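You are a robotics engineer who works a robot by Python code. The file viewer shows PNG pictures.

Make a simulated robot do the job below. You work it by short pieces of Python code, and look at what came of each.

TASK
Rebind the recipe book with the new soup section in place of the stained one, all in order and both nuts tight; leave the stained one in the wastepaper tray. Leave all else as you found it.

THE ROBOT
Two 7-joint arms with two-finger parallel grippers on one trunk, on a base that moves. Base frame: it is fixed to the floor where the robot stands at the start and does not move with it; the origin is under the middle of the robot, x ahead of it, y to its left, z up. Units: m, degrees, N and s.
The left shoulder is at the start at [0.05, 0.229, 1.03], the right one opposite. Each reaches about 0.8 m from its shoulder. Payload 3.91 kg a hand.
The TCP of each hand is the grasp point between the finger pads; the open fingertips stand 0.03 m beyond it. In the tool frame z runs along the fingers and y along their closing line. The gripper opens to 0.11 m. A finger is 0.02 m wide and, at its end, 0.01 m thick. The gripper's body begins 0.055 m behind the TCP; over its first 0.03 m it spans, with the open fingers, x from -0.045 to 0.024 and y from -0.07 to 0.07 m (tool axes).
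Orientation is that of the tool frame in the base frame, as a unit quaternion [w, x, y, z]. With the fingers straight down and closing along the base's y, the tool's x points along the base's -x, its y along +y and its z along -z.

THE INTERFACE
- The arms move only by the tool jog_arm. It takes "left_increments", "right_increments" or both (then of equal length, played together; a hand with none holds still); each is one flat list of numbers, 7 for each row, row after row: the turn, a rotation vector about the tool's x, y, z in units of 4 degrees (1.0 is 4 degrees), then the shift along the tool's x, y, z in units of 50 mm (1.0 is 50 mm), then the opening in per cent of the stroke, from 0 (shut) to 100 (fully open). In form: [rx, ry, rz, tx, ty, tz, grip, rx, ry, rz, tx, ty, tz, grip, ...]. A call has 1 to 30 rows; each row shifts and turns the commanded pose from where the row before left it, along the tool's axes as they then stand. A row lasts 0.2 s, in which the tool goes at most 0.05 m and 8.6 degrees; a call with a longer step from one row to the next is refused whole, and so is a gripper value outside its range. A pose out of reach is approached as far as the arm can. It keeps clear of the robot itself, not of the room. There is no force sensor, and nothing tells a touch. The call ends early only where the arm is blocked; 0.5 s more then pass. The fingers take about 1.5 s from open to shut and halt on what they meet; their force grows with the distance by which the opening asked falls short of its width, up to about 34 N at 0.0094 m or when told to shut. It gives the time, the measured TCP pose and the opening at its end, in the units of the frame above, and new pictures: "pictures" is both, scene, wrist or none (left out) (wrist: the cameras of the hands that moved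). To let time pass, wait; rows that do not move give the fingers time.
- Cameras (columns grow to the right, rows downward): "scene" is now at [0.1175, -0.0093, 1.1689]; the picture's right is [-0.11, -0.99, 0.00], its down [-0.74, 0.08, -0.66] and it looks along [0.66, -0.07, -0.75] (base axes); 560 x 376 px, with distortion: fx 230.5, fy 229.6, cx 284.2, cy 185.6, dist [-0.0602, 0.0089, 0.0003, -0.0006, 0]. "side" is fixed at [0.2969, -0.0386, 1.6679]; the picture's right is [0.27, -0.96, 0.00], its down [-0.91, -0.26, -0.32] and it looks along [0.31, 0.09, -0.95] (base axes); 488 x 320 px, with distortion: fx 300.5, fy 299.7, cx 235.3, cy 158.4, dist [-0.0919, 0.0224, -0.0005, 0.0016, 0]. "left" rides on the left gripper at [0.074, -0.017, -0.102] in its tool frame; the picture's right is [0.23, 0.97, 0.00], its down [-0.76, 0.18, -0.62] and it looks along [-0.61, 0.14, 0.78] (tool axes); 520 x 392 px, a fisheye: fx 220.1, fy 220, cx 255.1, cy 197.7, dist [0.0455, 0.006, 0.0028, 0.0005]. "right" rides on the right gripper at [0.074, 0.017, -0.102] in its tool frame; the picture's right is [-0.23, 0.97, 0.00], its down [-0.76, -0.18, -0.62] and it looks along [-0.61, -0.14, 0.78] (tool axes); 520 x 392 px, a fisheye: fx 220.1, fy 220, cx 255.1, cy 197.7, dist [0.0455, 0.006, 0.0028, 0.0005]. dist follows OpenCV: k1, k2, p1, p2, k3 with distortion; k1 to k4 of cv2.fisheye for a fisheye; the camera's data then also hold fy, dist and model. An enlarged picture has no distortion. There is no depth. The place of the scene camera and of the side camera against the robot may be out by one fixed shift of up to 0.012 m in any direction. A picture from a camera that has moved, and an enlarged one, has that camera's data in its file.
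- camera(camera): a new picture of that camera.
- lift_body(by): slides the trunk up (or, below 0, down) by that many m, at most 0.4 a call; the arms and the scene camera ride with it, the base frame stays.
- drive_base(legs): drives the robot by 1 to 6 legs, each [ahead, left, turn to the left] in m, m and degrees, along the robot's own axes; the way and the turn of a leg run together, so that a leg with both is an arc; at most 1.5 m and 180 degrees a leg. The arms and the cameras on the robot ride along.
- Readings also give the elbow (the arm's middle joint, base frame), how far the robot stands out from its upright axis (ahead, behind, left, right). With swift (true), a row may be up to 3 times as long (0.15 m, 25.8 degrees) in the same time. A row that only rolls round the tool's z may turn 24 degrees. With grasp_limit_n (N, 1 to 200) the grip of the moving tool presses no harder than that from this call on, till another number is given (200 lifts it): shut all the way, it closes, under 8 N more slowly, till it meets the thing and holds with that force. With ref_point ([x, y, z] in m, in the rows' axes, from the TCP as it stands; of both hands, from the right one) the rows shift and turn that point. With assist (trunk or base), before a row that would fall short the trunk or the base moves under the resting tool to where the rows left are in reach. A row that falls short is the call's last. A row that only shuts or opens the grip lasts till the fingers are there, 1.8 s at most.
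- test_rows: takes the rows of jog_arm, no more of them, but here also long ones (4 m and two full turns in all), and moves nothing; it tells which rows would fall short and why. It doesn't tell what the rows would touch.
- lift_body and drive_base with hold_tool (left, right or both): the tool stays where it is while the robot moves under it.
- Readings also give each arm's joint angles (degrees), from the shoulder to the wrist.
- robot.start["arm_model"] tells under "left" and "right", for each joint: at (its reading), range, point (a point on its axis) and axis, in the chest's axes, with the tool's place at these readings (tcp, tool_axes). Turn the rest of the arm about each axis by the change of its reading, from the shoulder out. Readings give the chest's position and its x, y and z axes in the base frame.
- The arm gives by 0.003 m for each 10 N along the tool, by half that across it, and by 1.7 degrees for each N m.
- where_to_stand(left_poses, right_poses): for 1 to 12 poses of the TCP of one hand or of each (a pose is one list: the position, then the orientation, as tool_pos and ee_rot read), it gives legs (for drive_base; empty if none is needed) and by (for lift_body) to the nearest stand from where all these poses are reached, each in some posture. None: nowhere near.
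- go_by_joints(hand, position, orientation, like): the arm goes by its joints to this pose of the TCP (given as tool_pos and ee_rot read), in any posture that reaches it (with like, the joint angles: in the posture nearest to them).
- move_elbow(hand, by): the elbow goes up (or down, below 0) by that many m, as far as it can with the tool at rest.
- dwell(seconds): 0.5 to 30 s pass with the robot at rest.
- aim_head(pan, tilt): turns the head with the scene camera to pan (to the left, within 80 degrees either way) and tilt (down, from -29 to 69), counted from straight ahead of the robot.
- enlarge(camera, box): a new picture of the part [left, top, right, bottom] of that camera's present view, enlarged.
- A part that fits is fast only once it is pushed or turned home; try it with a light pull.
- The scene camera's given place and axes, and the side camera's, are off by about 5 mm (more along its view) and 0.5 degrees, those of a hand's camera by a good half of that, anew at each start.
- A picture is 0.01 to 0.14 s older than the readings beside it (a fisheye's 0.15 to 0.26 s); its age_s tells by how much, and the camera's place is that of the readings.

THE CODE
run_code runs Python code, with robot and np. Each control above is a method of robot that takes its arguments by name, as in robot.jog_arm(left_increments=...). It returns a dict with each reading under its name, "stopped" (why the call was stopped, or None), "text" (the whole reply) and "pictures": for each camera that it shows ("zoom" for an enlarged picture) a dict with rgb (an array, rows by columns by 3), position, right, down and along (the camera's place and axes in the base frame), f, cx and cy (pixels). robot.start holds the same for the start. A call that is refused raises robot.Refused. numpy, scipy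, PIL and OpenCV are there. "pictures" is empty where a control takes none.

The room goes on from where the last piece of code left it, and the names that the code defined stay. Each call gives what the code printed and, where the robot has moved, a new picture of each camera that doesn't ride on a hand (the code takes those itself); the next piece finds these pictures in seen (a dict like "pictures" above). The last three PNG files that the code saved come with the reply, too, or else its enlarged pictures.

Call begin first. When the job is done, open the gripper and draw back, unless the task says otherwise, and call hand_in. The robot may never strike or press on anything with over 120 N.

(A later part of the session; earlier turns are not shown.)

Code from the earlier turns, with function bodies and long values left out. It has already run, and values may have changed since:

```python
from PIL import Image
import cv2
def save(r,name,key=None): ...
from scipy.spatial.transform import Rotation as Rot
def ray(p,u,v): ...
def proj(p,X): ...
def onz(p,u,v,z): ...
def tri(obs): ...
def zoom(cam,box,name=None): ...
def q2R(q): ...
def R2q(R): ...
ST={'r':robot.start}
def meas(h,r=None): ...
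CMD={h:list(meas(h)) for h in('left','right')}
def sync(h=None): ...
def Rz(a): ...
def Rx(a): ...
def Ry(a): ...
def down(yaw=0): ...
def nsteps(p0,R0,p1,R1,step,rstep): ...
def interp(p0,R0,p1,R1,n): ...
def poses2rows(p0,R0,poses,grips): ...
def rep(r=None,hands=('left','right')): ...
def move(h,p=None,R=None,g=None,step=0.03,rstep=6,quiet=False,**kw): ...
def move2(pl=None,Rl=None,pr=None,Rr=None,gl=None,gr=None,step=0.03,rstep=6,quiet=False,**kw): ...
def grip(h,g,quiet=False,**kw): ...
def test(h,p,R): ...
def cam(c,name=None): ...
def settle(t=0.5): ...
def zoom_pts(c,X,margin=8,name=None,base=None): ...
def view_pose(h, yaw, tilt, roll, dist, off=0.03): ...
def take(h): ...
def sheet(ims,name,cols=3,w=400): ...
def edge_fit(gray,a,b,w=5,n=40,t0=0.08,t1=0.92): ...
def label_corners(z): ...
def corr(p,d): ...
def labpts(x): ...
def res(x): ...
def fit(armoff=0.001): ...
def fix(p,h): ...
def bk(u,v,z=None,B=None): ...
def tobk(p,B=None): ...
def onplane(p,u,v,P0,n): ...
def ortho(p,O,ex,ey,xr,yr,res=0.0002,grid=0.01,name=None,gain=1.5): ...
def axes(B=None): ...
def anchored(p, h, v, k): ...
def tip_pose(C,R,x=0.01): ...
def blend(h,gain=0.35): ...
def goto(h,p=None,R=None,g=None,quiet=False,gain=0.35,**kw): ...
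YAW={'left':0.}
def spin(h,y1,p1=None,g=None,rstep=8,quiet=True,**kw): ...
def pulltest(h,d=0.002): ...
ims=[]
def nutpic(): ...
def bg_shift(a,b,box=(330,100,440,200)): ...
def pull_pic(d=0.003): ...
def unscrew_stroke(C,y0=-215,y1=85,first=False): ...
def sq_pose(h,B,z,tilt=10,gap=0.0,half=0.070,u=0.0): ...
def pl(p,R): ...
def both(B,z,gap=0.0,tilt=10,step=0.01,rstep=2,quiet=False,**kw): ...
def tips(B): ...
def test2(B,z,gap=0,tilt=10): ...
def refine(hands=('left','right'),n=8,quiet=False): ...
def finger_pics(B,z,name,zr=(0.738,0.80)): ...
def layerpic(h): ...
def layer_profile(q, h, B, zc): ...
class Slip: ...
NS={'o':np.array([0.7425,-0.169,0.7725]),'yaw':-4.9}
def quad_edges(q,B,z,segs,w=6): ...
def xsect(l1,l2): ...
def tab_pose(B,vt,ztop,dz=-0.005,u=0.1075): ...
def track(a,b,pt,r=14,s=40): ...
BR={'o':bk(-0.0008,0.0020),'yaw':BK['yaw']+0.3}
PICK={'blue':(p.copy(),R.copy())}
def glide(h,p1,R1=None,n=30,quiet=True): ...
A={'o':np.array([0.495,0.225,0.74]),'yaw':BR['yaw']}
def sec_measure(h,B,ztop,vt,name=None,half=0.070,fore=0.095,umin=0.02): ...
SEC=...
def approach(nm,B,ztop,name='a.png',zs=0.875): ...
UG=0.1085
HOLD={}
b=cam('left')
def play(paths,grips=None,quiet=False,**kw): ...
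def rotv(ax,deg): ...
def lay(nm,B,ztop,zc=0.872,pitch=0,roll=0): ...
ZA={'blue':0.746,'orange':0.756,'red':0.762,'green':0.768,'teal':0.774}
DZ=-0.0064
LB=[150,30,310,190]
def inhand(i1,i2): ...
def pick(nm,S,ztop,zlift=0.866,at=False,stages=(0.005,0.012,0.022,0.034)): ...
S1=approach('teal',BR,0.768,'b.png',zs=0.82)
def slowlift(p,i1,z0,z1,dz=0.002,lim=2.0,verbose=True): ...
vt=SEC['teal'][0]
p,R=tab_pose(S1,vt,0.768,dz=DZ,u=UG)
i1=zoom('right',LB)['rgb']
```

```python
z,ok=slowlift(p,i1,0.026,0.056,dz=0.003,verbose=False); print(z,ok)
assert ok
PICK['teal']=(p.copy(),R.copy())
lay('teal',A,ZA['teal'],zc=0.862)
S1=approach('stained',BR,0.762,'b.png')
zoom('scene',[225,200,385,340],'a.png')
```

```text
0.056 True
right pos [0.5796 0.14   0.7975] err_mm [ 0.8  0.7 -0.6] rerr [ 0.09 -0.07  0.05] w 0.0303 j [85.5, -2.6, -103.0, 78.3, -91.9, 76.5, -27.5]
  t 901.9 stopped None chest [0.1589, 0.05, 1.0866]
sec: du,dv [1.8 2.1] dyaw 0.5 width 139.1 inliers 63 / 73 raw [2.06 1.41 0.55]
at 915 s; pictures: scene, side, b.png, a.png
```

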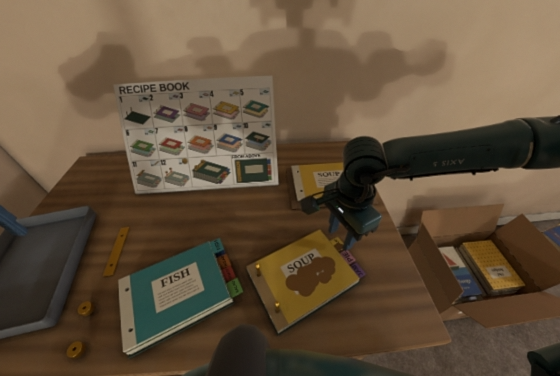

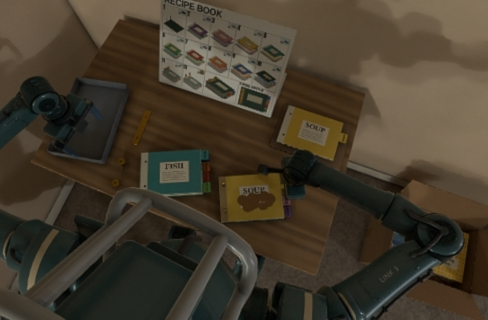

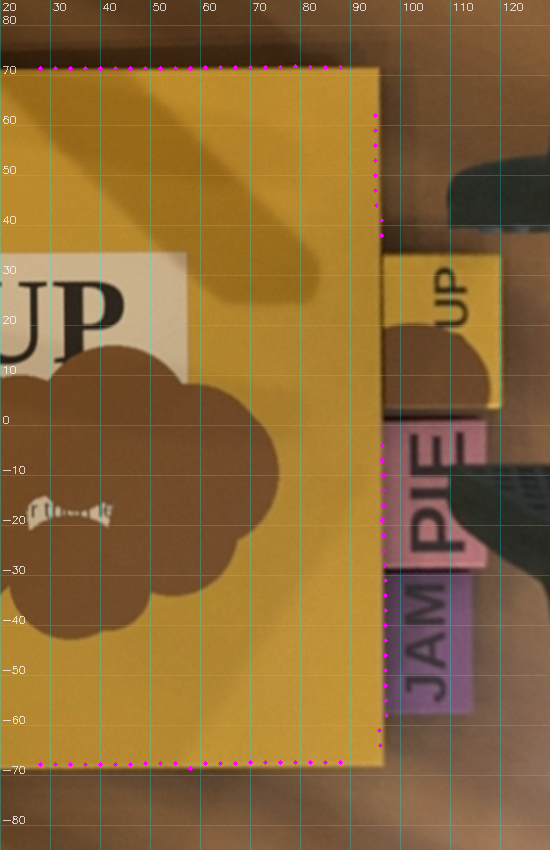

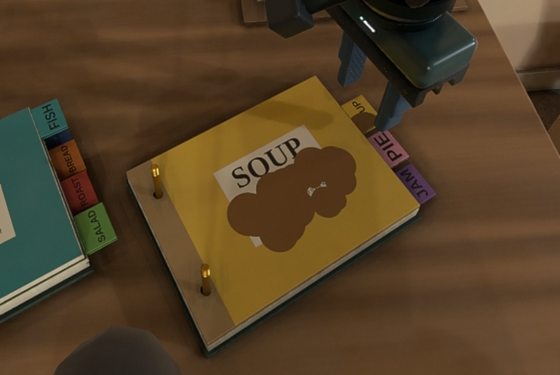

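```python
def pick2(nm,S,ztop,lift,dz=0.003,vt=None):
    vt=SEC[nm][0] if vt is None else vt; p,R=tab_pose(S,vt,ztop,dz=DZ,u=UG)
    move('right',p+[0,0,0.012],R,quiet=True); move('right',p,R,step=0.003,quiet=True); settle()
    grip('right',0,quiet=True); settle(); rep(hands=['right']); i1=zoom('right',LB)['rgb']
    assert 0.028<ST['r']['right_width']<0.032
    PICK[nm]=(p.copy(),R.copy()); HOLD[nm]=i1
    z,ok=slowlift(p,i1,0,lift,dz=dz,verbose=False); print(nm,'lifted',z,ok)
    if not ok: raise RuntimeError('slip')
TMP={'o':np.array([0.695,0.125,0.746]),'yaw':-4.}
print(test('right',*tab_pose(TMP,0.017,0.80)))
pick2('stained',S1,0.762,0.063)
lay('stained',TMP,0.7465,zc=0.858)
move('right',CMD['right'][0]+[0,0,0.06],quiet=True)
```

```text
every row is in reach
right pos [ 0.5452 -0.1287  0.7855] err_mm [ 0.1  0.8 -0.1] rerr [ 0.   -0.   -0.04] w 0.0302 j [87.4, 46.6, -109.5, 115.9, -101.3, 71.7, -38.3]
  t 918.8 stopped None chest [0.1589, 0.0493, 1.0911]
stained lifted 0.063 True
right pos [0.705  0.0158 0.7703] err_mm [ 0.6  0.2 -0.3] rerr [ 0.32 -0.01  0.03] w 0.0302 j [81.4, 8.2, -101.6, 60.2, -91.0, 74.4, -33.2]
  t 961.5 stopped None chest [0.159, 0.0493, 1.0911]
at 965 s; pictures: scene, side, 1410_zoom.png, 1413_zoom.png, 1416_zoom.png
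```

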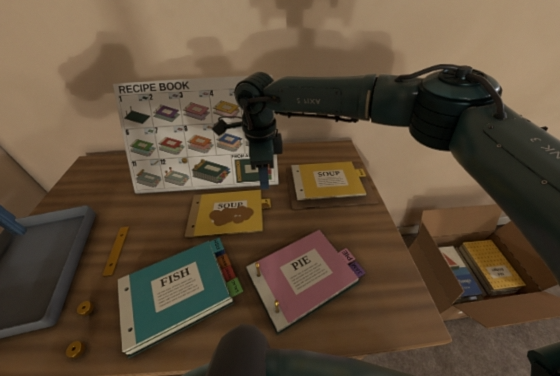

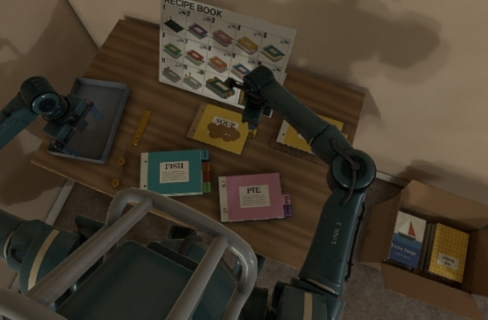

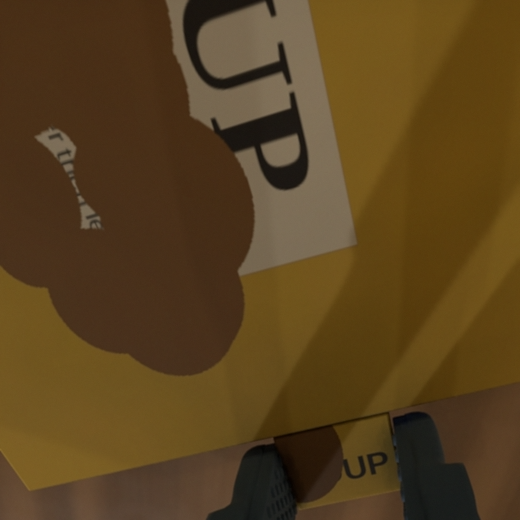

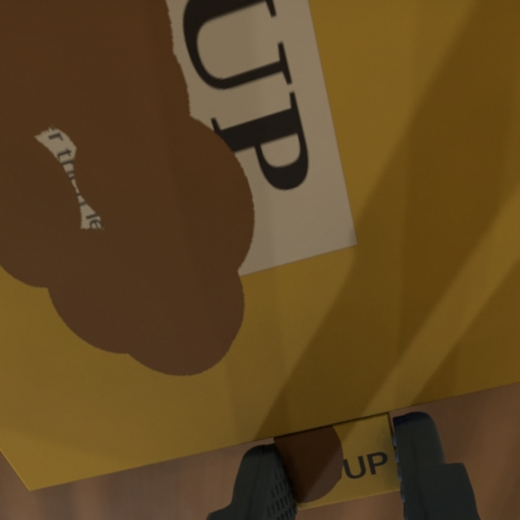

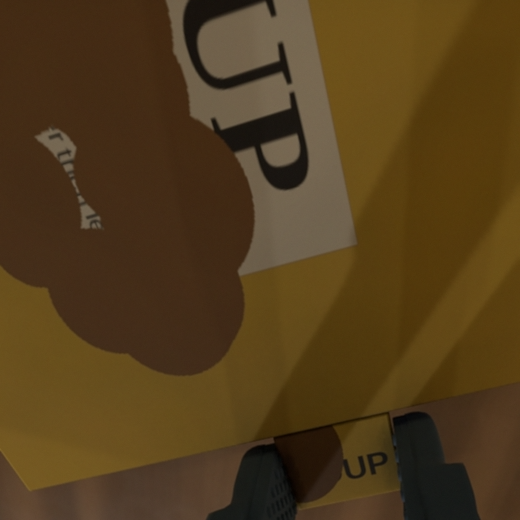

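```python
pN,RN=tab_pose(NS,0.017,0.7655,dz=DZ,u=UG)
move('right',[pN[0],pN[1],0.875],RN,quiet=True)
YO=BR['yaw']-270
def obs_pose(zc=0.965):
    R=down(YO); return bk(-0.082,0,zc,BR)-R@np.array([0.074,-0.017,-0.102]),R
PARK=np.array([0.47,0.45,0.95])
spin('left',YO+40,PARK); settle()
po,Ro=obs_pose(); print(po,test('left',po+[0,0,0.03],Ro))
def left_in():
    po,Ro=obs_pose(); spin('left',YO,po+[0,0,0.03]); goto('left',po,Ro,quiet=True)
def left_out():
    move('left',CMD['left'][0]+[0,0,0.03],quiet=True); spin('left',YO+40,PARK); settle()
left_in(); rep(hands=['left'])
b=cam('left','a.png'); ims=[]
for v in(0.04,-0.04):
    q=fix(zoom_pts('left',[bk(-0.097,v+0.012,0.81,BR),bk(-0.04,v-0.012,0.81,BR),bk(-0.097,v-0.012,0.81,BR),bk(-0.04,v+0.012,0.81,BR)],2,base=b),'left')
    ims.append(ortho(q,bk(0,0,0.810,BR),*axes(BR),(-0.095,-0.045),(v-0.012,v+0.012),0.00005,grid=0.005))
Image.fromarray(np.vstack(ims)).save('b.png')
```

```text
STOPPED/SHORT clock: 970.4
left_tool_pos: [0.4705, 0.4483, 0.9515]
left_ee_rot: [0.0, 0.976, -0.217, -0.001]
left_width: 0.11
left_joint angles: [102.3, 93.4, -90.9, 125.2, 96.0, -99.8, -172.7]
left_elbow: [0.2101, 0.588, 1.0878]
left hand out of reach, approached as far as the arm can: row 14 (row 14: joint 7 at its end (1 is at the shoulder); short by 0.002 m and 6.0 degrees)
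right_tool_pos: [0.7581, -0.2753, 0.875]
right_ee_rot: [0.0, 0.738, 0.675, -0.001]
right_width: 0.0392
right_joint angles: [91.3, 37.2, -98.0, 56.1, -85.2, 84.6, -66.4]
right_elbow: [0.4685, -0.3514, 1.0929]
left joints allow a turn about the tool's z of: [0.0, -340.0]
trunk travel left (down, up): [-0.31, 0.193]
robot x, y, heading: [0.1607, 0.0509, -0.1]
stands out: [0.656, 0.295, 0.6, 0.462]
chest position: [0.1604, 0.0496, 1.0897]
chest axes: [[1.0, 0.0, 0.0], [0.0, 1.0, 0.0], [0.0, 0.0, 1.0]]
head pan, tilt: [-9.9, 45.0]
Traceback (most recent call last):
  File "code67", line 8, in <module>
    spin('left',YO+40,PARK); settle()
    ~~~~^^^^^^^^^^^^^^^^^^^
  File "code19", line 16, in spin
    r=play({h:[(p0+(p1-p0)*i/n,down(y0+(y1-y0)*i/n)) for i in range(1,n+1)]},{h:GR[h] if g is None else g},quiet=quiet,**kw); YAW[h]=y1; return r
  File "code57", line 17, in play
    raise RuntimeError('stopped')
RuntimeError: stopped
at 971 s; pictures: scene, side
```

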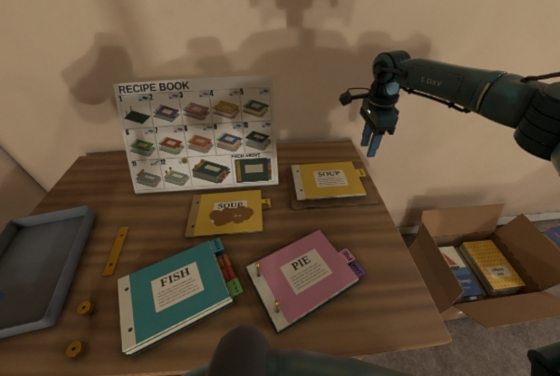

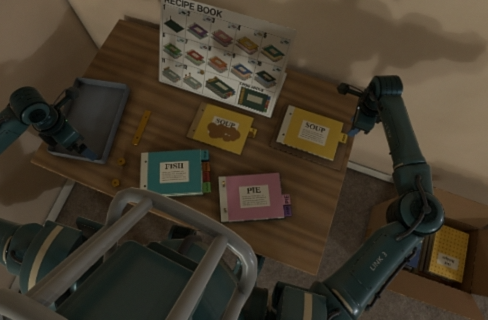

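```python
Rm=CMD['left'][1]; YAW['left']=np.degrees(np.arctan2(-Rm[1,0],-Rm[0,0]))-360; print(YAW)
move('left',R=down(YAW['left']+5),quiet=True); YAW['left']+=5
spin('left',-170,PARK)
def left_in():
    po,Ro=obs_pose(); spin('left',-195,po+[0.01,0.06,0.04]); spin('left',YO,po+[0,0,0.02]); goto('left',po,Ro,quiet=True)
def left_out():
    po,Ro=obs_pose(); move('left',CMD['left'][0]+[0,0,0.02],quiet=True); spin('left',-195,po+[0.01,0.06,0.04]); spin('left',-170,PARK); settle()
left_in(); rep(hands=['left'])
b=cam('left','a.png'); ims=[]
for v in(0.04,-0.04):
    q=fix(zoom_pts('left',[bk(-0.097,v+0.012,0.81,BR),bk(-0.04,v-0.012,0.81,BR),bk(-0.097,v-0.012,0.81,BR),bk(-0.04,v+0.012,0.81,BR)],2,base=b),'left')
    ims.append(ortho(q,bk(0,0,0.810,BR),*axes(BR),(-0.095,-0.045),(v-0.012,v+0.012),0.00005,grid=0.005))
Image.fromarray(np.vstack(ims)).save('b.png')
```

```text
{'left': np.float64(-204.7096777746137), 'right': np.float64(-71.13041515942795)}
left pos [0.4237 0.1101 0.8629] err_mm [ 0.9  0.4 -0.1] rerr [-0.19  0.13  0.11] w 0.11 j [90.0, 26.6, -99.7, 133.8, 83.3, -82.8, -143.1]
  t 978.7 stopped None chest [0.159, 0.0507, 1.0967]
at 979 s; pictures: scene, side, a.png, b.png
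```

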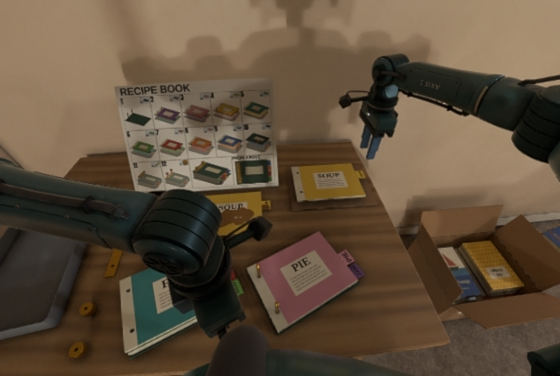

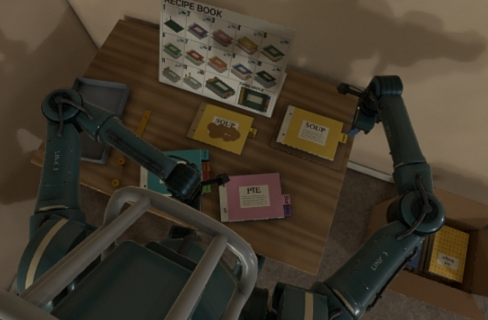

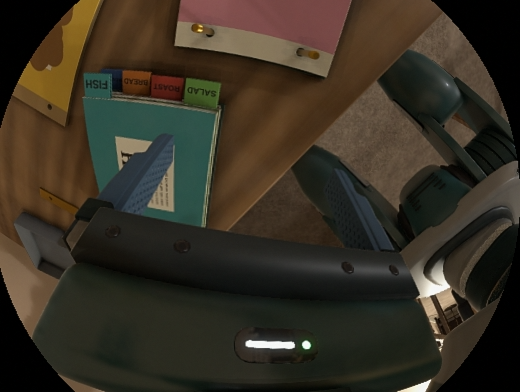

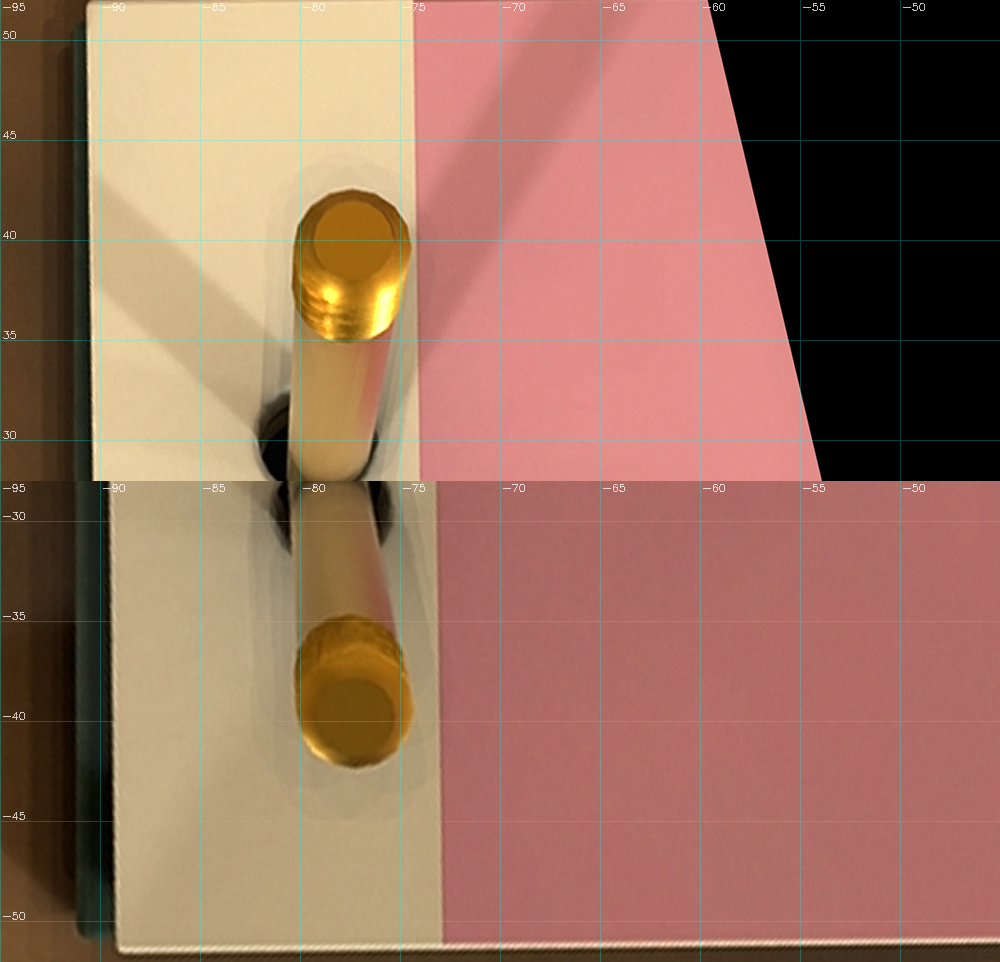

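```python
def obs_pose(zc=0.965):
    R=down(YO); return bk(-0.074,0,zc,BR)-R@np.array([0.074,-0.017,-0.102]),R
goto('left',*obs_pose(),quiet=True)
SEC['new']=(0.017,0.762)
goto('right',pN+[0,0,0.025],RN,g=36,quiet=True); refine(['right'],n=4,quiet=True)
S1=sec_measure('right',NS,0.7655,0.017,'a.png')
assert np.abs(tobk(S1['o'],NS)[:2]).max()<0.004
pick2('new',S1,0.7655,0.02,dz=0.005)
move('right',[*CMD['right'][0][:2],0.85],step=0.004,quiet=True)
BP={'o':bk(0.002,0,None,BR),'yaw':BR['yaw']+0.1}
ZH=0.8195   # top face of the hovering section
def hover_pose(nm,du=0.0,zt=ZH): 
    p,R=tab_pose(BP,SEC[nm][0],zt,dz=DZ,u=UG+du); return p,R
ph,Rh_=hover_pose('new',0.03,0.826)
print(test('right',ph,Rh_))
glide('right',ph,Rh_,quiet=False); print(inhand(HOLD['new'],zoom('right',LB)['rgb']))
cam('left','b.png');
```

```text
sec: du,dv [-0.2 -0.1] dyaw 0.41 width 137.9 inliers 73 / 73 raw [-0.48  0.57  0.37]
right pos [ 0.7581 -0.2747  0.7884] err_mm [ 0.2 -0.3 -0.7] rerr [-0.08  0.08  0.02] w 0.0301 j [81.4, 34.1, -97.9, 50.2, -87.4, 75.7, -69.0]
  t 990.1 stopped None chest [0.159, 0.0506, 1.0967]
new lifted 0.02 True
every row is in reach
right pos [ 0.5536 -0.1594  0.852 ] err_mm [ 1.1 -0.3  2.4] rerr [0.04 0.25 0.11] w 0.0301 j [89.1, 53.7, -99.6, 117.8, -95.1, 81.2, -44.8]
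  t 1006.6 stopped None chest [0.1591, 0.0506, 1.0968]
[ 0.3 -0.1]
at 1007 s; pictures: scene, side, a.png, b.png
```

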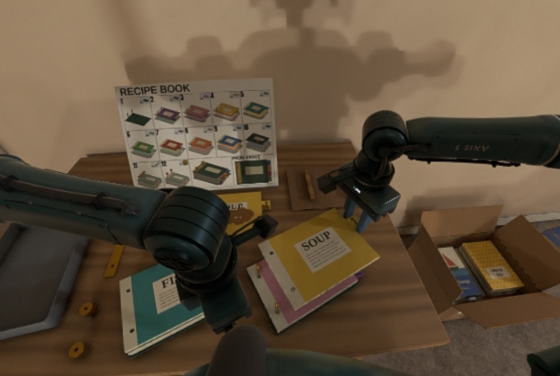

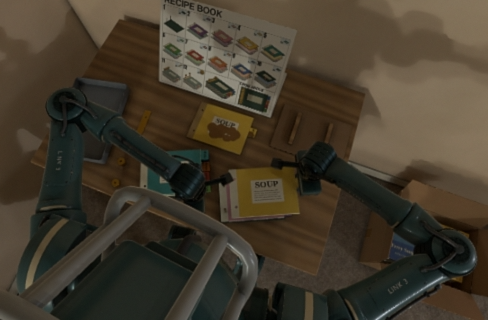

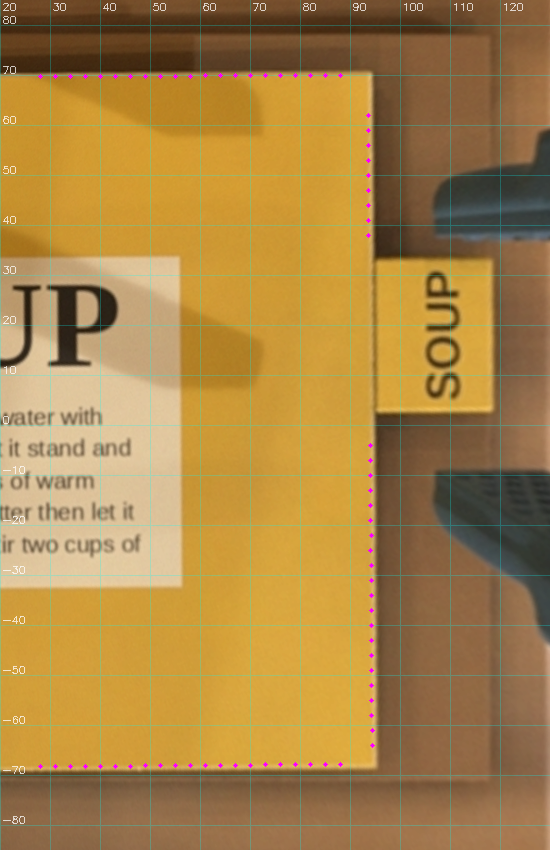

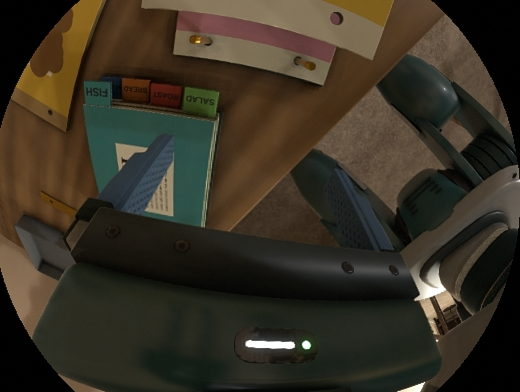

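```python
UR,VR=axes(BR); RES=0.00005
def obs_zoom(z,cen):
    b=cam('left'); out=[]
    for u,v in cen:
        X=[bk(u+a,v+c,z,BR) for a in(-0.011,0.011) for c in(-0.011,0.011)]
        out.append(fix(zoom_pts('left',X,2,base=b),'left'))
    return out
def patch(q,u,v,z,h=0.009): return ortho(q,bk(0,0,z,BR),UR,VR,(u-h,u+h),(v-h,v+h),RES,grid=0,gain=1.0)
def px2uv(x,y,u,v,h=0.009): return np.array([u-h+x*RES,v+h-y*RES])
def uv2px(P_,u,v,h=0.009): return (int(round((P_[0]-u+h)/RES)),int(round((v+h-P_[1])/RES)))
def radial_edges(F,c,r0,r1,angs):
    rs=np.arange(r0,r1,1.0); pts=[]
    for a in angs:
        xs=(c[0]+rs*np.cos(a)).astype(np.float32)[None]; ys=(c[1]+rs*np.sin(a)).astype(np.float32)[None]
        pr=cv2.remap(F,xs,ys,cv2.INTER_LINEAR)[0].reshape(len(rs),-1); g=np.linalg.norm(np.gradient(pr,axis=0),axis=1); i=g.argmax(); pts.append((xs[0,i],ys[0,i]))
    return np.array(pts)
def circle_search(F,r,angs,c0,rad):
    # best centre of a circle of radius r by summed radial gradient
    gx=cv2.Sobel(F,cv2.CV_32F,1,0,ksize=3); gy=cv2.Sobel(F,cv2.CV_32F,0,1,ksize=3); H,W=F.shape[:2]; acc=np.zeros((H,W),np.float32)
    for a in angs:
        g=np.sqrt(np.linalg.norm(gx*np.cos(a)+gy*np.sin(a),axis=2)); M=np.float32([[1,0,-r*np.cos(a)],[0,1,-r*np.sin(a)]]); acc+=cv2.warpAffine(g.astype(np.float32),M,(W,H))
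    yy,xx=np.mgrid[:H,:W]; acc[(xx-c0[0])**2+(yy-c0[1])**2>rad**2]=0
    j,i=np.unravel_index(acc.argmax(),acc.shape); return np.array([i,j],float),acc.max()/len(angs)
def feat(im):
    im=im.astype(np.float32)+6; return cv2.GaussianBlur(np.log(im),(0,0),2.5)
POST=[np.array([-0.0774,0.040]),np.array([-0.0772,-0.040])]
def find_posts(name=None):
    global POST,QREF
    qs=obs_zoom(0.810,POST); vis=[]; new=[]
    for q,(u,v),sg in zip(qs,POST,(1,-1)):
        im=patch(q,u,v,0.810); angs=-sg*np.radians(np.linspace(-5,185,40))
        c,s=circle_search(feat(im),0.00292/RES,angs,(180,180),90)
        sh=px2uv(*c,u,v); cp=tobk(q['position'],BR); tip=cp[:2]+(sh-cp[:2])*(cp[2]-0.8085)/(cp[2]-0.810)
        new.append(tip); im=np.clip(im*1.5,0,255).astype(np.uint8); cv2.circle(im,tuple(int(t) for t in c),58,(0,255,255),1); cv2.circle(im,uv2px(tip,u,v),40,(255,0,255),1); vis.append(im)
    POST=new; QREF=qs[0]; print('posts',np.round(np.array(POST)*1000,2).tolist(),'spacing',round(np.linalg.norm(POST[0]-POST[1])*1000,2))
    if name: Image.fromarray(np.hstack(vis)).save(name)
    return np.hstack(vis)
def find_holes(z,r=0.004,rad=100):
    qs=obs_zoom(z,POST); vis=[]; H=[]
    for q,(u,v) in zip(qs,POST):
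        for k in('position','right','down','along'): q[k]=QREF[k]
        im=patch(q,u,v,z); c,s=circle_search(feat(im),r/RES,np.radians(np.arange(0,360,6)),(180,180),rad); H.append(px2uv(*c,u,v))
        im=np.clip(im*1.5,0,255).astype(np.uint8); cv2.circle(im,tuple(int(t) for t in c),int(r/RES),(0,255,255),1); cv2.drawMarker(im,(180,180),(255,0,255)); vis.append(im)
    H=np.array(H); cp=tobk(QREF['position'],BR); sp=np.linalg.norm(H[0]-H[1]); k=0.080/sp
    Ht=cp[:2]+(H-cp[:2])*k; zt=cp[2]-(cp[2]-z)*k
    off=np.array(POST)-Ht; dy=np.degrees(np.arctan2(*(Ht[0]-Ht[1]))-np.arctan2(*(POST[0]-POST[1])))
    print('holes: z',round(zt,4),'post-hole mm',np.round(off*1000,2).tolist(),'yaw',round(dy,2))
    return Ht,zt,off,dy,np.hstack(vis)
v1=find_posts()
glide('right',*hover_pose('new',0,0.823),n=10)
Ht,zt,off,dy,v2=find_holes(0.823)
Image.fromarray(np.vstack([v1,v2])).save('a.png')
```

```text
posts [[-77.88, 38.78], [-78.03, -40.94]] spacing 79.72
holes: z 0.8254 post-hole mm [[-1.96, -0.22], [-2.65, 0.06]] yaw -0.5
at 1009 s; pictures: scene, side, a.png
```

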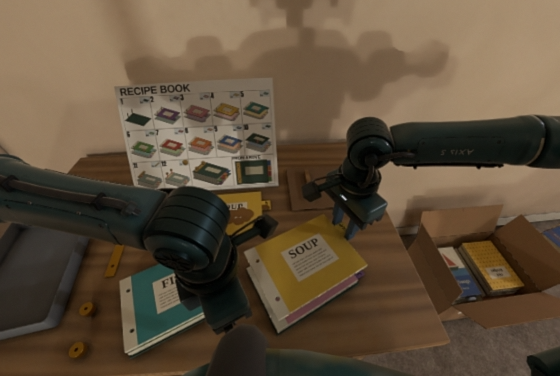

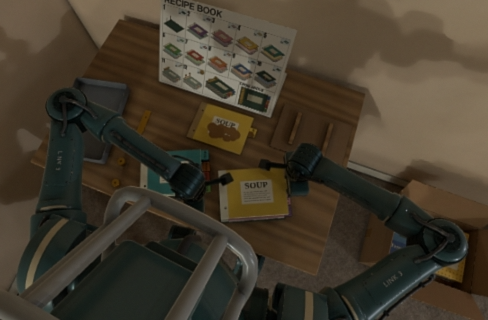

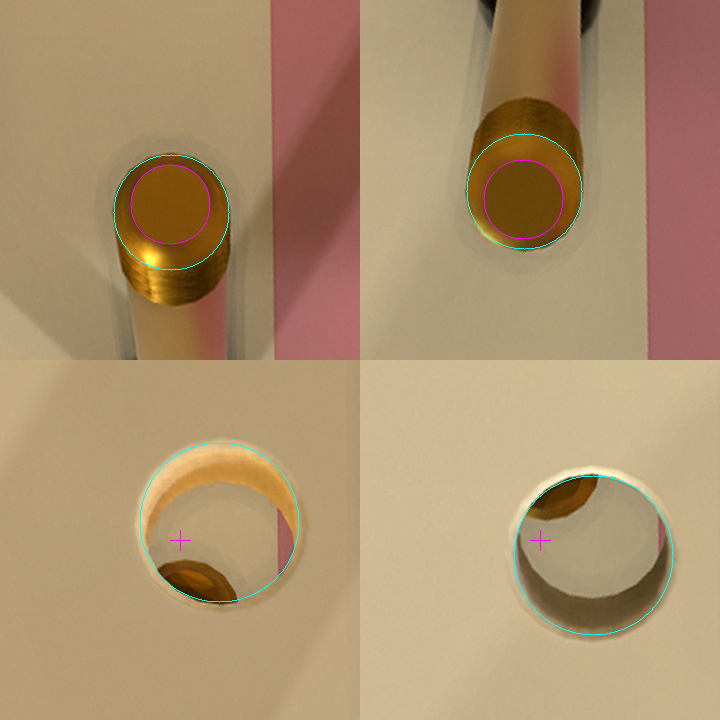

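```python
def correct(Ht,off,dy,dz=0.0,gy=1.0,h='right'):
    p,R=CMD[h]; m=Ht.mean(0); M=bk(m[0],m[1],p[2],BR); Q=Rz(dy*gy); t=off.mean(0)
    move(h,M+Q@(p-M)+t[0]*UR+t[1]*VR+[0,0,dz],Q@R,step=0.0015,quiet=True); settle()
correct(Ht,off,dy,dz=-0.003)
Ht,zt,off,dy,v2=find_holes(0.8215)
correct(Ht,off,dy,dz=0.8185-zt,gy=0.7)
Ht,zt,off,dy,v3=find_holes(0.8185)
Image.fromarray(np.vstack([v2,v3])).save('a.png'); rep(hands=['right'])
```

```text
holes: z 0.8216 post-hole mm [[-0.4, 0.03], [-0.35, 0.32]] yaw 0.04
holes: z 0.8189 post-hole mm [[-0.11, -0.94], [-0.01, -0.66]] yaw 0.07
right pos [ 0.5406 -0.1294  0.8414] err_mm [ 0.2 -0.6  0.9] rerr [-0.19  0.13 -0.09] w 0.0301 j [87.5, 49.2, -99.8, 119.4, -97.2, 80.9, -37.9]
  t 1012.3 stopped None chest [0.1591, 0.0506, 1.0968]
at 1012 s; pictures: scene, side, a.png
```

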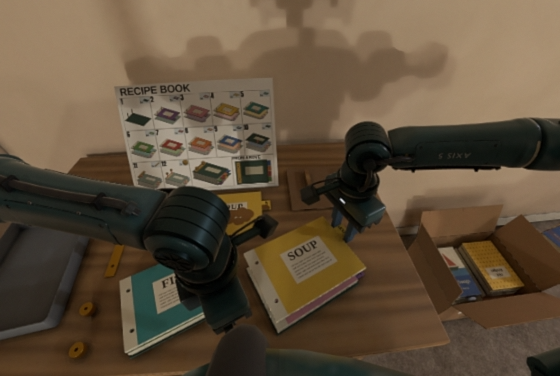

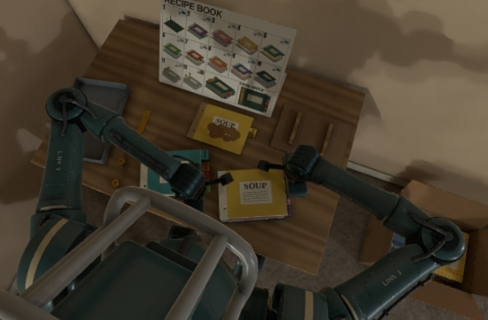

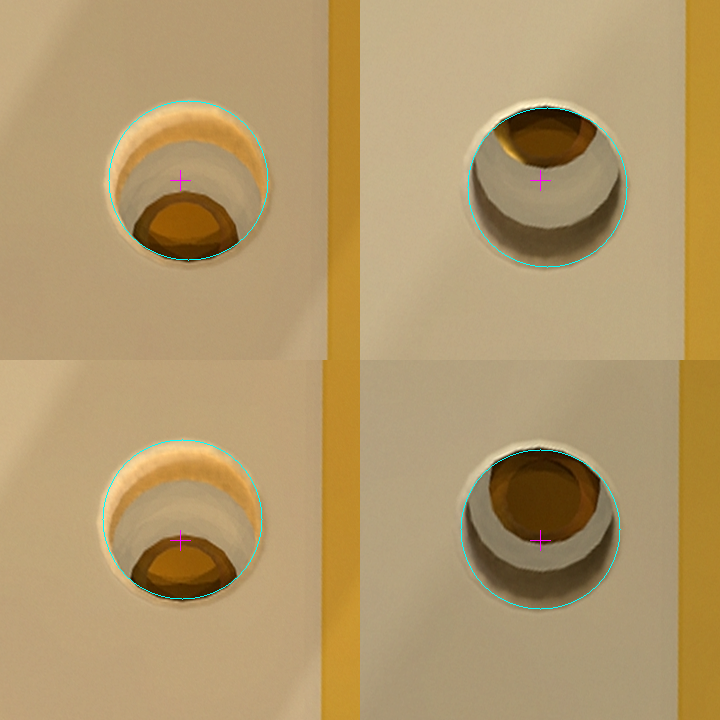

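```python
def thread_down(nm,Ht,zt,off,dy,zfinal,steps,verbose=True,thick=0.0):
    vis=[]
    for d in steps:
        ztop_cmd=CMD['right'][0][2]-0.03-DZ
        d=min(d,ztop_cmd-zfinal)
        if d<0.0004: break
        o=np.clip(off.mean(0),-0.0012,0.0012)*0.8; correct(Ht,np.array([o,o]),0,dz=-d)
        sh=inhand(HOLD[nm],zoom('right',LB)['rgb']); zexp=zt-d
        Ht,zt,off,dy,v=find_holes(zexp,rad=50); vis.append(cv2.resize(v,None,fx=0.5,fy=0.5,interpolation=cv2.INTER_AREA))
        print('   cmd top',round(ztop_cmd-d,4),'expected',round(zexp,4),'in-hand',sh)
        if np.linalg.norm(sh)>2.5 or zt-zexp>0.003: print('CHECK'); break
    while len(vis)%3: vis.append(vis[0]*0)
    return Ht,zt,off,dy,np.vstack([np.hstack(vis[i:i+3]) for i in range(0,len(vis),3)])
Ht,zt,off,dy,v=thread_down('new',Ht,zt,off,dy,0.7625,[0.002,0.003,0.004,0.005,0.006,0.007,0.007,0.007,0.007,0.007,0.007])
Image.fromarray(v).save('a.png'); rep(hands=['right'])
```

```text
holes: z 0.8166 post-hole mm [[0.15, -0.07], [0.26, 0.22]] yaw 0.07
   cmd top 0.8149 expected 0.8169 in-hand [ 0.4 -0.2]
holes: z 0.8138 post-hole mm [[-0.2, -0.12], [-0.15, 0.17]] yaw 0.04
   cmd top 0.8119 expected 0.8136 in-hand [ 0.5 -0.2]
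holes: z 0.8092 post-hole mm [[-0.34, 0.71], [-0.14, 1.0]] yaw 0.14
   cmd top 0.8079 expected 0.8098 in-hand [ 0.5 -0.2]
holes: z 0.8043 post-hole mm [[-0.05, 0.06], [-0.1, 0.34]] yaw -0.04
   cmd top 0.8029 expected 0.8042 in-hand [ 0.5 -0.2]
holes: z 0.8019 post-hole mm [[-0.74, 0.56], [0.08, 0.84]] yaw 0.59
   cmd top 0.7969 expected 0.7983 in-hand [ 0.6 -0.2]
CHECK
right pos [ 0.5418 -0.1303  0.8214] err_mm [ 1.2 -1.8  0.9] rerr [-0.19  0.13 -0.09] w 0.0301 j [85.2, 48.9, -100.9, 118.4, -99.8, 79.0, -38.0]
  t 1019.8 stopped None chest [0.1591, 0.0506, 1.0968]
at 1020 s; pictures: scene, side, a.png
```

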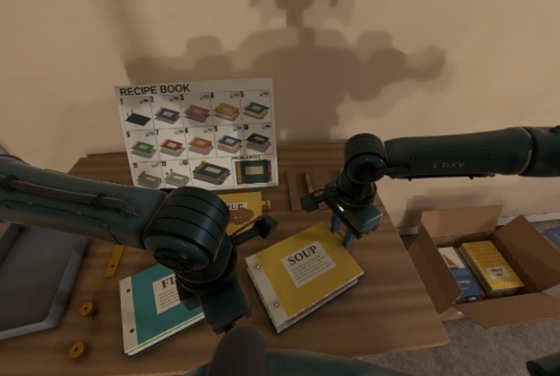

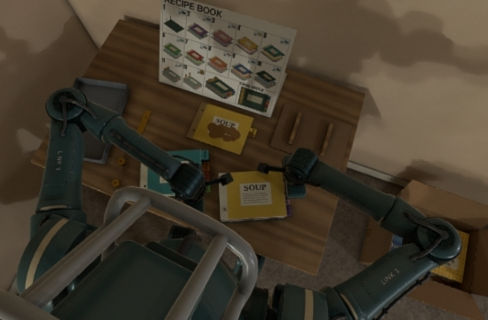

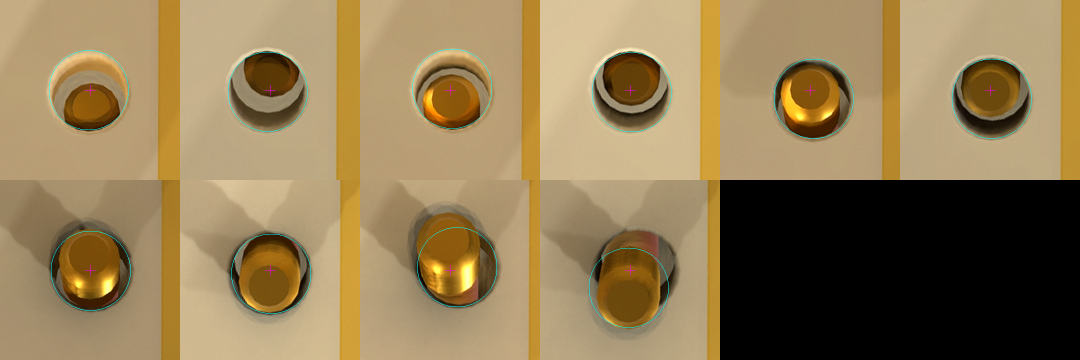

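```python
def find_holes(z,r=0.004,rad=100):
    qs=obs_zoom(z,POST); vis=[]; H=[]; low=z<0.806
    for q,(u,v),sg in zip(qs,POST,(1,-1)):
        for k in('position','right','down','along'): q[k]=QREF[k]
        angs=sg*np.radians(np.linspace(-15,195,50)) if low else np.radians(np.arange(0,360,6))
        im=patch(q,u,v,z); c,s=circle_search(feat(im),(r+(0.0001 if low else 0))/RES,angs,(180,180),min(rad,32) if low else rad); H.append(px2uv(*c,u,v))
        im=np.clip(im*1.5,0,255).astype(np.uint8); cv2.circle(im,tuple(int(t) for t in c),int(r/RES),(0,255,255),1); cv2.drawMarker(im,(180,180),(255,0,255)); vis.append(im)
    H=np.array(H); cp=tobk(QREF['position'],BR); sp=np.linalg.norm(H[0]-H[1]); k=0.080/sp
    if low: k=1
    Ht=cp[:2]+(H-cp[:2])*k; zt=cp[2]-(cp[2]-z)*k
    off=np.array(POST)-Ht; dy=np.degrees(np.arctan2(*(Ht[0]-Ht[1]))-np.arctan2(*(POST[0]-POST[1])))
    print('holes: z',round(zt,4),'post-hole mm',np.round(off*1000,2).tolist(),'yaw',round(dy,2))
    return Ht,zt,off,dy,np.hstack(vis)
Ht,zt,off,dy,v=find_holes(0.7983)
Ht,zt,off,dy,v=thread_down('new',Ht,zt,off,dy,0.7625,[0.006]*7)
Image.fromarray(v).save('a.png'); rep(hands=['right'])
```

```text
holes: z 0.7983 post-hole mm [[-0.8, -0.35], [-0.65, 0.0]] yaw 0.11
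holes: z 0.7923 post-hole mm [[-0.2, 0.1], [-0.1, 0.4]] yaw 0.07
   cmd top 0.7909 expected 0.7923 in-hand [ 0.6 -0.2]
holes: z 0.7863 post-hole mm [[0.15, -0.4], [0.25, -0.3]] yaw 0.07
   cmd top 0.7849 expected 0.7863 in-hand [ 0.6 -0.2]
holes: z 0.7803 post-hole mm [[0.15, 0.6], [0.1, 0.65]] yaw -0.04
   cmd top 0.7789 expected 0.7803 in-hand [ 0.6 -0.2]
holes: z 0.7743 post-hole mm [[-0.0, -0.3], [0.0, 0.05]] yaw -0.0
   cmd top 0.7729 expected 0.7743 in-hand [ 0.7 -0.2]
holes: z 0.7683 post-hole mm [[-0.1, -0.15], [-0.1, 0.2]] yaw -0.0
   cmd top 0.7669 expected 0.7683 in-hand [ 0.7 -0.2]
holes: z 0.7639 post-hole mm [[-0.2, -0.55], [-0.2, -0.1]] yaw -0.0
   cmd top 0.7625 expected 0.7639 in-hand [ 0.7 -0.3]
right pos [ 0.543  -0.129   0.7859] err_mm [ 2.4 -1.1 -0.2] rerr [-0.19  0.13 -0.09] w 0.0301 j [82.3, 47.5, -104.0, 116.2, -103.7, 75.1, -37.7]
  t 1030.3 stopped None chest [0.1591, 0.0506, 1.0965]
at 1030 s; pictures: scene, side, a.png
```

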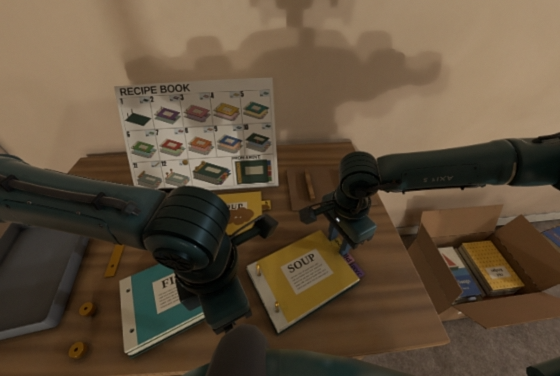

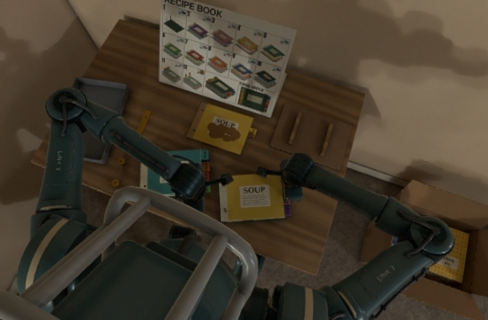

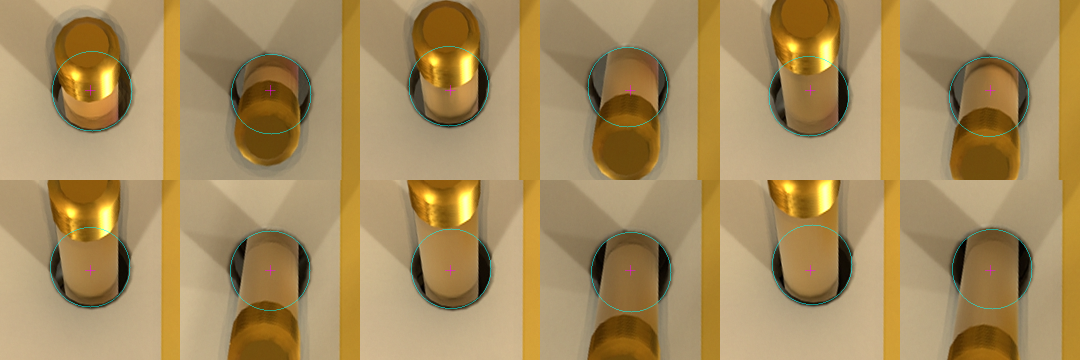

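```python
def release_book(nm):
    global BP
    move('right',CMD['right'][0]-[0,0,0.0006],quiet=True); settle()
    p,R=CMD['right']; yaw=np.degrees(np.arctan2(-R[1,0],-R[0,0]))+90; Ub,Vb=axes({'yaw':yaw})
    BP={'o':p-UG*Ub-SEC[nm][0]*Vb,'yaw':yaw}; print('BP',np.round(tobk(BP['o'],BR)[:2]*1000,1),round(yaw-BR['yaw'],2))
    grip('right',36,quiet=True); settle(); move('right',p+[0,0,0.03],step=0.005,quiet=True); move('right',[p[0],p[1],0.875],quiet=True)
release_book('new')
zoom('scene',[235,215,375,340],'a.png')
left_out()
S1=approach('teal',A,ZA['teal'],'b.png')
```

```text
BP [-1.5 -0.1] -0.37
sec: du,dv [-0.3  2.5] dyaw -0.09 width 138.8 inliers 45 / 56 raw [-0.22  1.6  -0.14]
at 1051 s; pictures: scene, side, a.png, b.png
```

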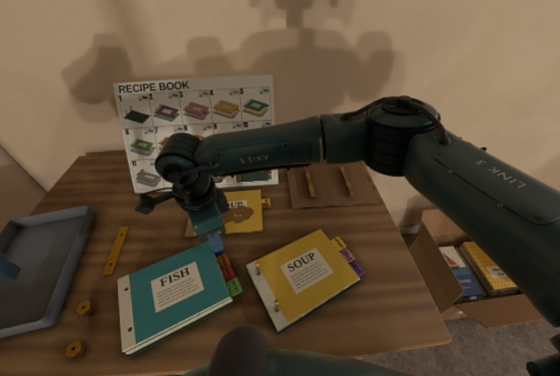

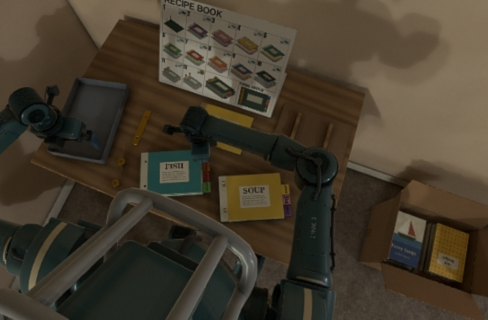

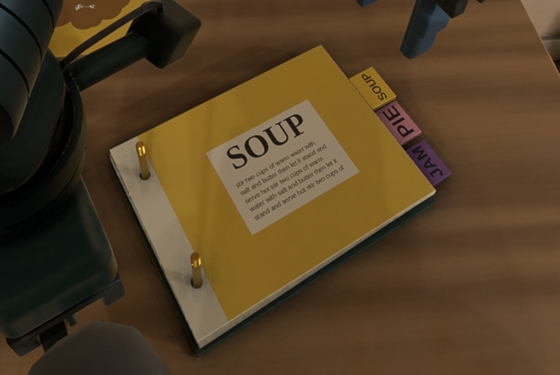

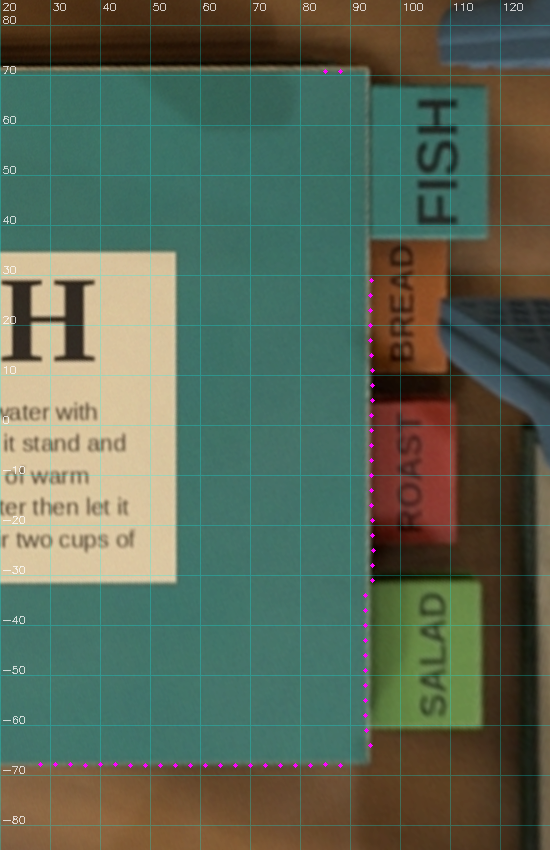

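```python
def carry_align(nm,name='a.png',extra=0.0):
    move('right',[*CMD['right'][0][:2],0.858],step=0.004,quiet=True)
    ph,Rh_=hover_pose(nm,0.03,0.826)
    glide('right',[ph[0],ph[1],0.858],Rh_); glide('right',ph,Rh_,n=6)
    sh=inhand(HOLD[nm],zoom('right',LB)['rgb']); print('in-hand',sh); assert np.linalg.norm(sh)<3
    left_in(); v1=find_posts(); assert abs(np.linalg.norm(POST[0]-POST[1])-0.08)<0.0012
    glide('right',*hover_pose(nm,0,0.823),n=10)
    Ht,zt,off,dy,v2=find_holes(0.823+extra); assert abs(zt-0.823-extra)<0.005 and abs(dy)<2
    correct(Ht,off,dy,dz=-0.002)
    Ht,zt,off,dy,v2=find_holes(zt-0.002); assert abs(dy)<1
    correct(Ht,off,dy,dz=0.8185+extra-zt,gy=0.7)
    Ht,zt,off,dy,v3=find_holes(0.8185+extra)
    Image.fromarray(np.vstack([v1,v3])).save(name)
    return Ht,zt,off,dy
STEPS=[0.002,0.003,0.004,0.005]+[0.006]*9
S1['o']=bk(-0.0008,0,None,S1)
pick2('teal',S1,ZA['teal'],0.012,dz=0.004)
al=carry_align('teal')
```

```text
right pos [0.5794 0.14   0.7975] err_mm [-1.3 -1.  -0.1] rerr [-0.25  0.04  0.05] w 0.0304 j [82.2, -2.4, -99.2, 77.7, -95.9, 79.9, -27.9]
  t 1053.8 stopped None chest [0.1602, 0.0496, 1.0869]
teal lifted 0.012 True
in-hand [ 0.5 -0.5]
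posts [[-78.0, 40.06], [-78.2, -39.77]] spacing 79.84
holes: z 0.8244 post-hole mm [[1.36, 0.19], [1.21, 0.35]] yaw -0.11
holes: z 0.8226 post-hole mm [[0.15, 0.02], [0.1, 0.18]] yaw -0.04
holes: z 0.8178 post-hole mm [[0.11, 0.52], [0.01, 0.68]] yaw -0.07
at 1082 s; pictures: scene, side, a.png
```

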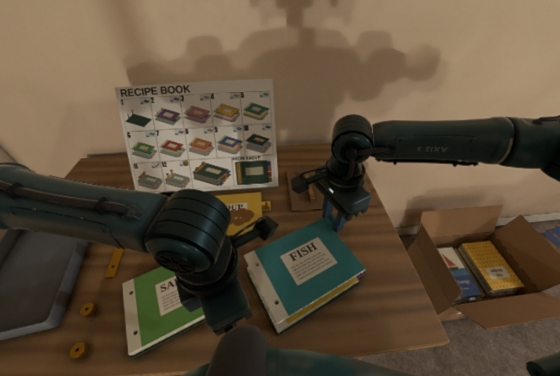

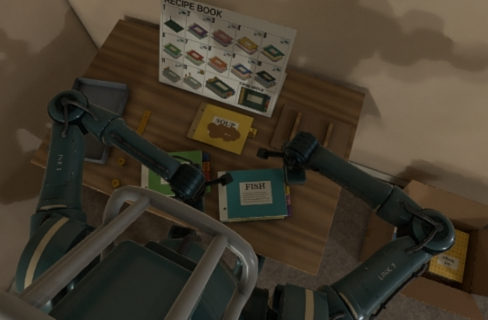

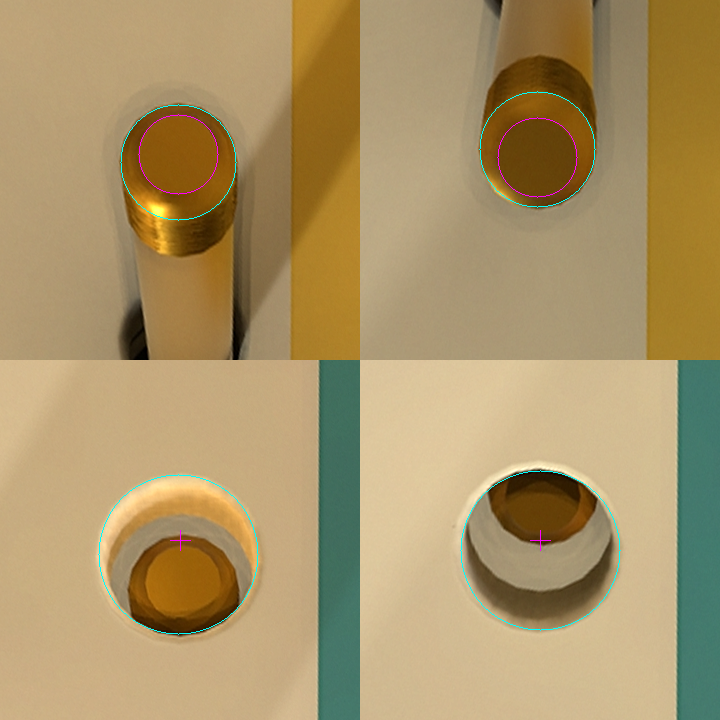

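```python
def finish(nm,al,ztop):
    Ht,zt,off,dy,v=thread_down(nm,*al,ztop+0.0005,STEPS); Image.fromarray(v).save('a.png')
    assert abs(CMD['right'][0][2]-0.03-DZ-ztop-0.0005)<0.0006
    release_book(nm); zoom('scene',[235,215,375,340],'c.png'); left_out()
finish('teal',al,0.768)
S1=approach('green',A,ZA['green'],'b.png')
```

```text
holes: z 0.8159 post-hole mm [[0.6, -0.18], [0.55, -0.02]] yaw -0.04
   cmd top 0.8149 expected 0.8158 in-hand [ 0.9 -0.3]
holes: z 0.8131 post-hole mm [[-0.1, -0.41], [-0.1, -0.24]] yaw -0.0
   cmd top 0.8119 expected 0.8129 in-hand [ 1.  -0.4]
holes: z 0.8089 post-hole mm [[-0.25, 0.09], [-0.1, 0.26]] yaw 0.11
   cmd top 0.8079 expected 0.8091 in-hand [ 1.  -0.4]
holes: z 0.8039 post-hole mm [[-0.4, 0.35], [-0.35, 0.4]] yaw 0.04
   cmd top 0.8029 expected 0.8039 in-hand [ 1.  -0.5]
holes: z 0.7979 post-hole mm [[-0.15, 0.35], [-0.05, 0.25]] yaw 0.07
   cmd top 0.7969 expected 0.7979 in-hand [ 0.9 -0.5]
holes: z 0.7919 post-hole mm [[0.7, 0.45], [0.75, 0.35]] yaw 0.04
   cmd top 0.7909 expected 0.7919 in-hand [ 1.  -0.6]
holes: z 0.7859 post-hole mm [[-0.2, -0.35], [-0.2, -0.25]] yaw -0.0
   cmd top 0.7849 expected 0.7859 in-hand [ 1.  -0.6]
holes: z 0.7799 post-hole mm [[0.35, -0.55], [0.35, -0.3]] yaw -0.0
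   cmd top 0.7789 expected 0.7799 in-hand [ 1.  -0.7]
holes: z 0.7739 post-hole mm [[-0.3, -0.9], [-0.3, -0.6]] yaw -0.0
   cmd top 0.7729 expected 0.7739 in-hand [ 1.1 -0.7]
holes: z 0.7695 post-hole mm [[0.25, 0.4], [0.1, 0.4]] yaw -0.11
   cmd top 0.7685 expected 0.7695 in-hand [ 1.1 -0.8]
BP [0.3 0.1] -0.5
sec: du,dv [ 1.7 -1.2] dyaw 0.17 width 138.5 inliers 64 / 75 raw [1.15 0.11 0.22]
at 1118 s; pictures: scene, side, a.png, c.png, b.png
```

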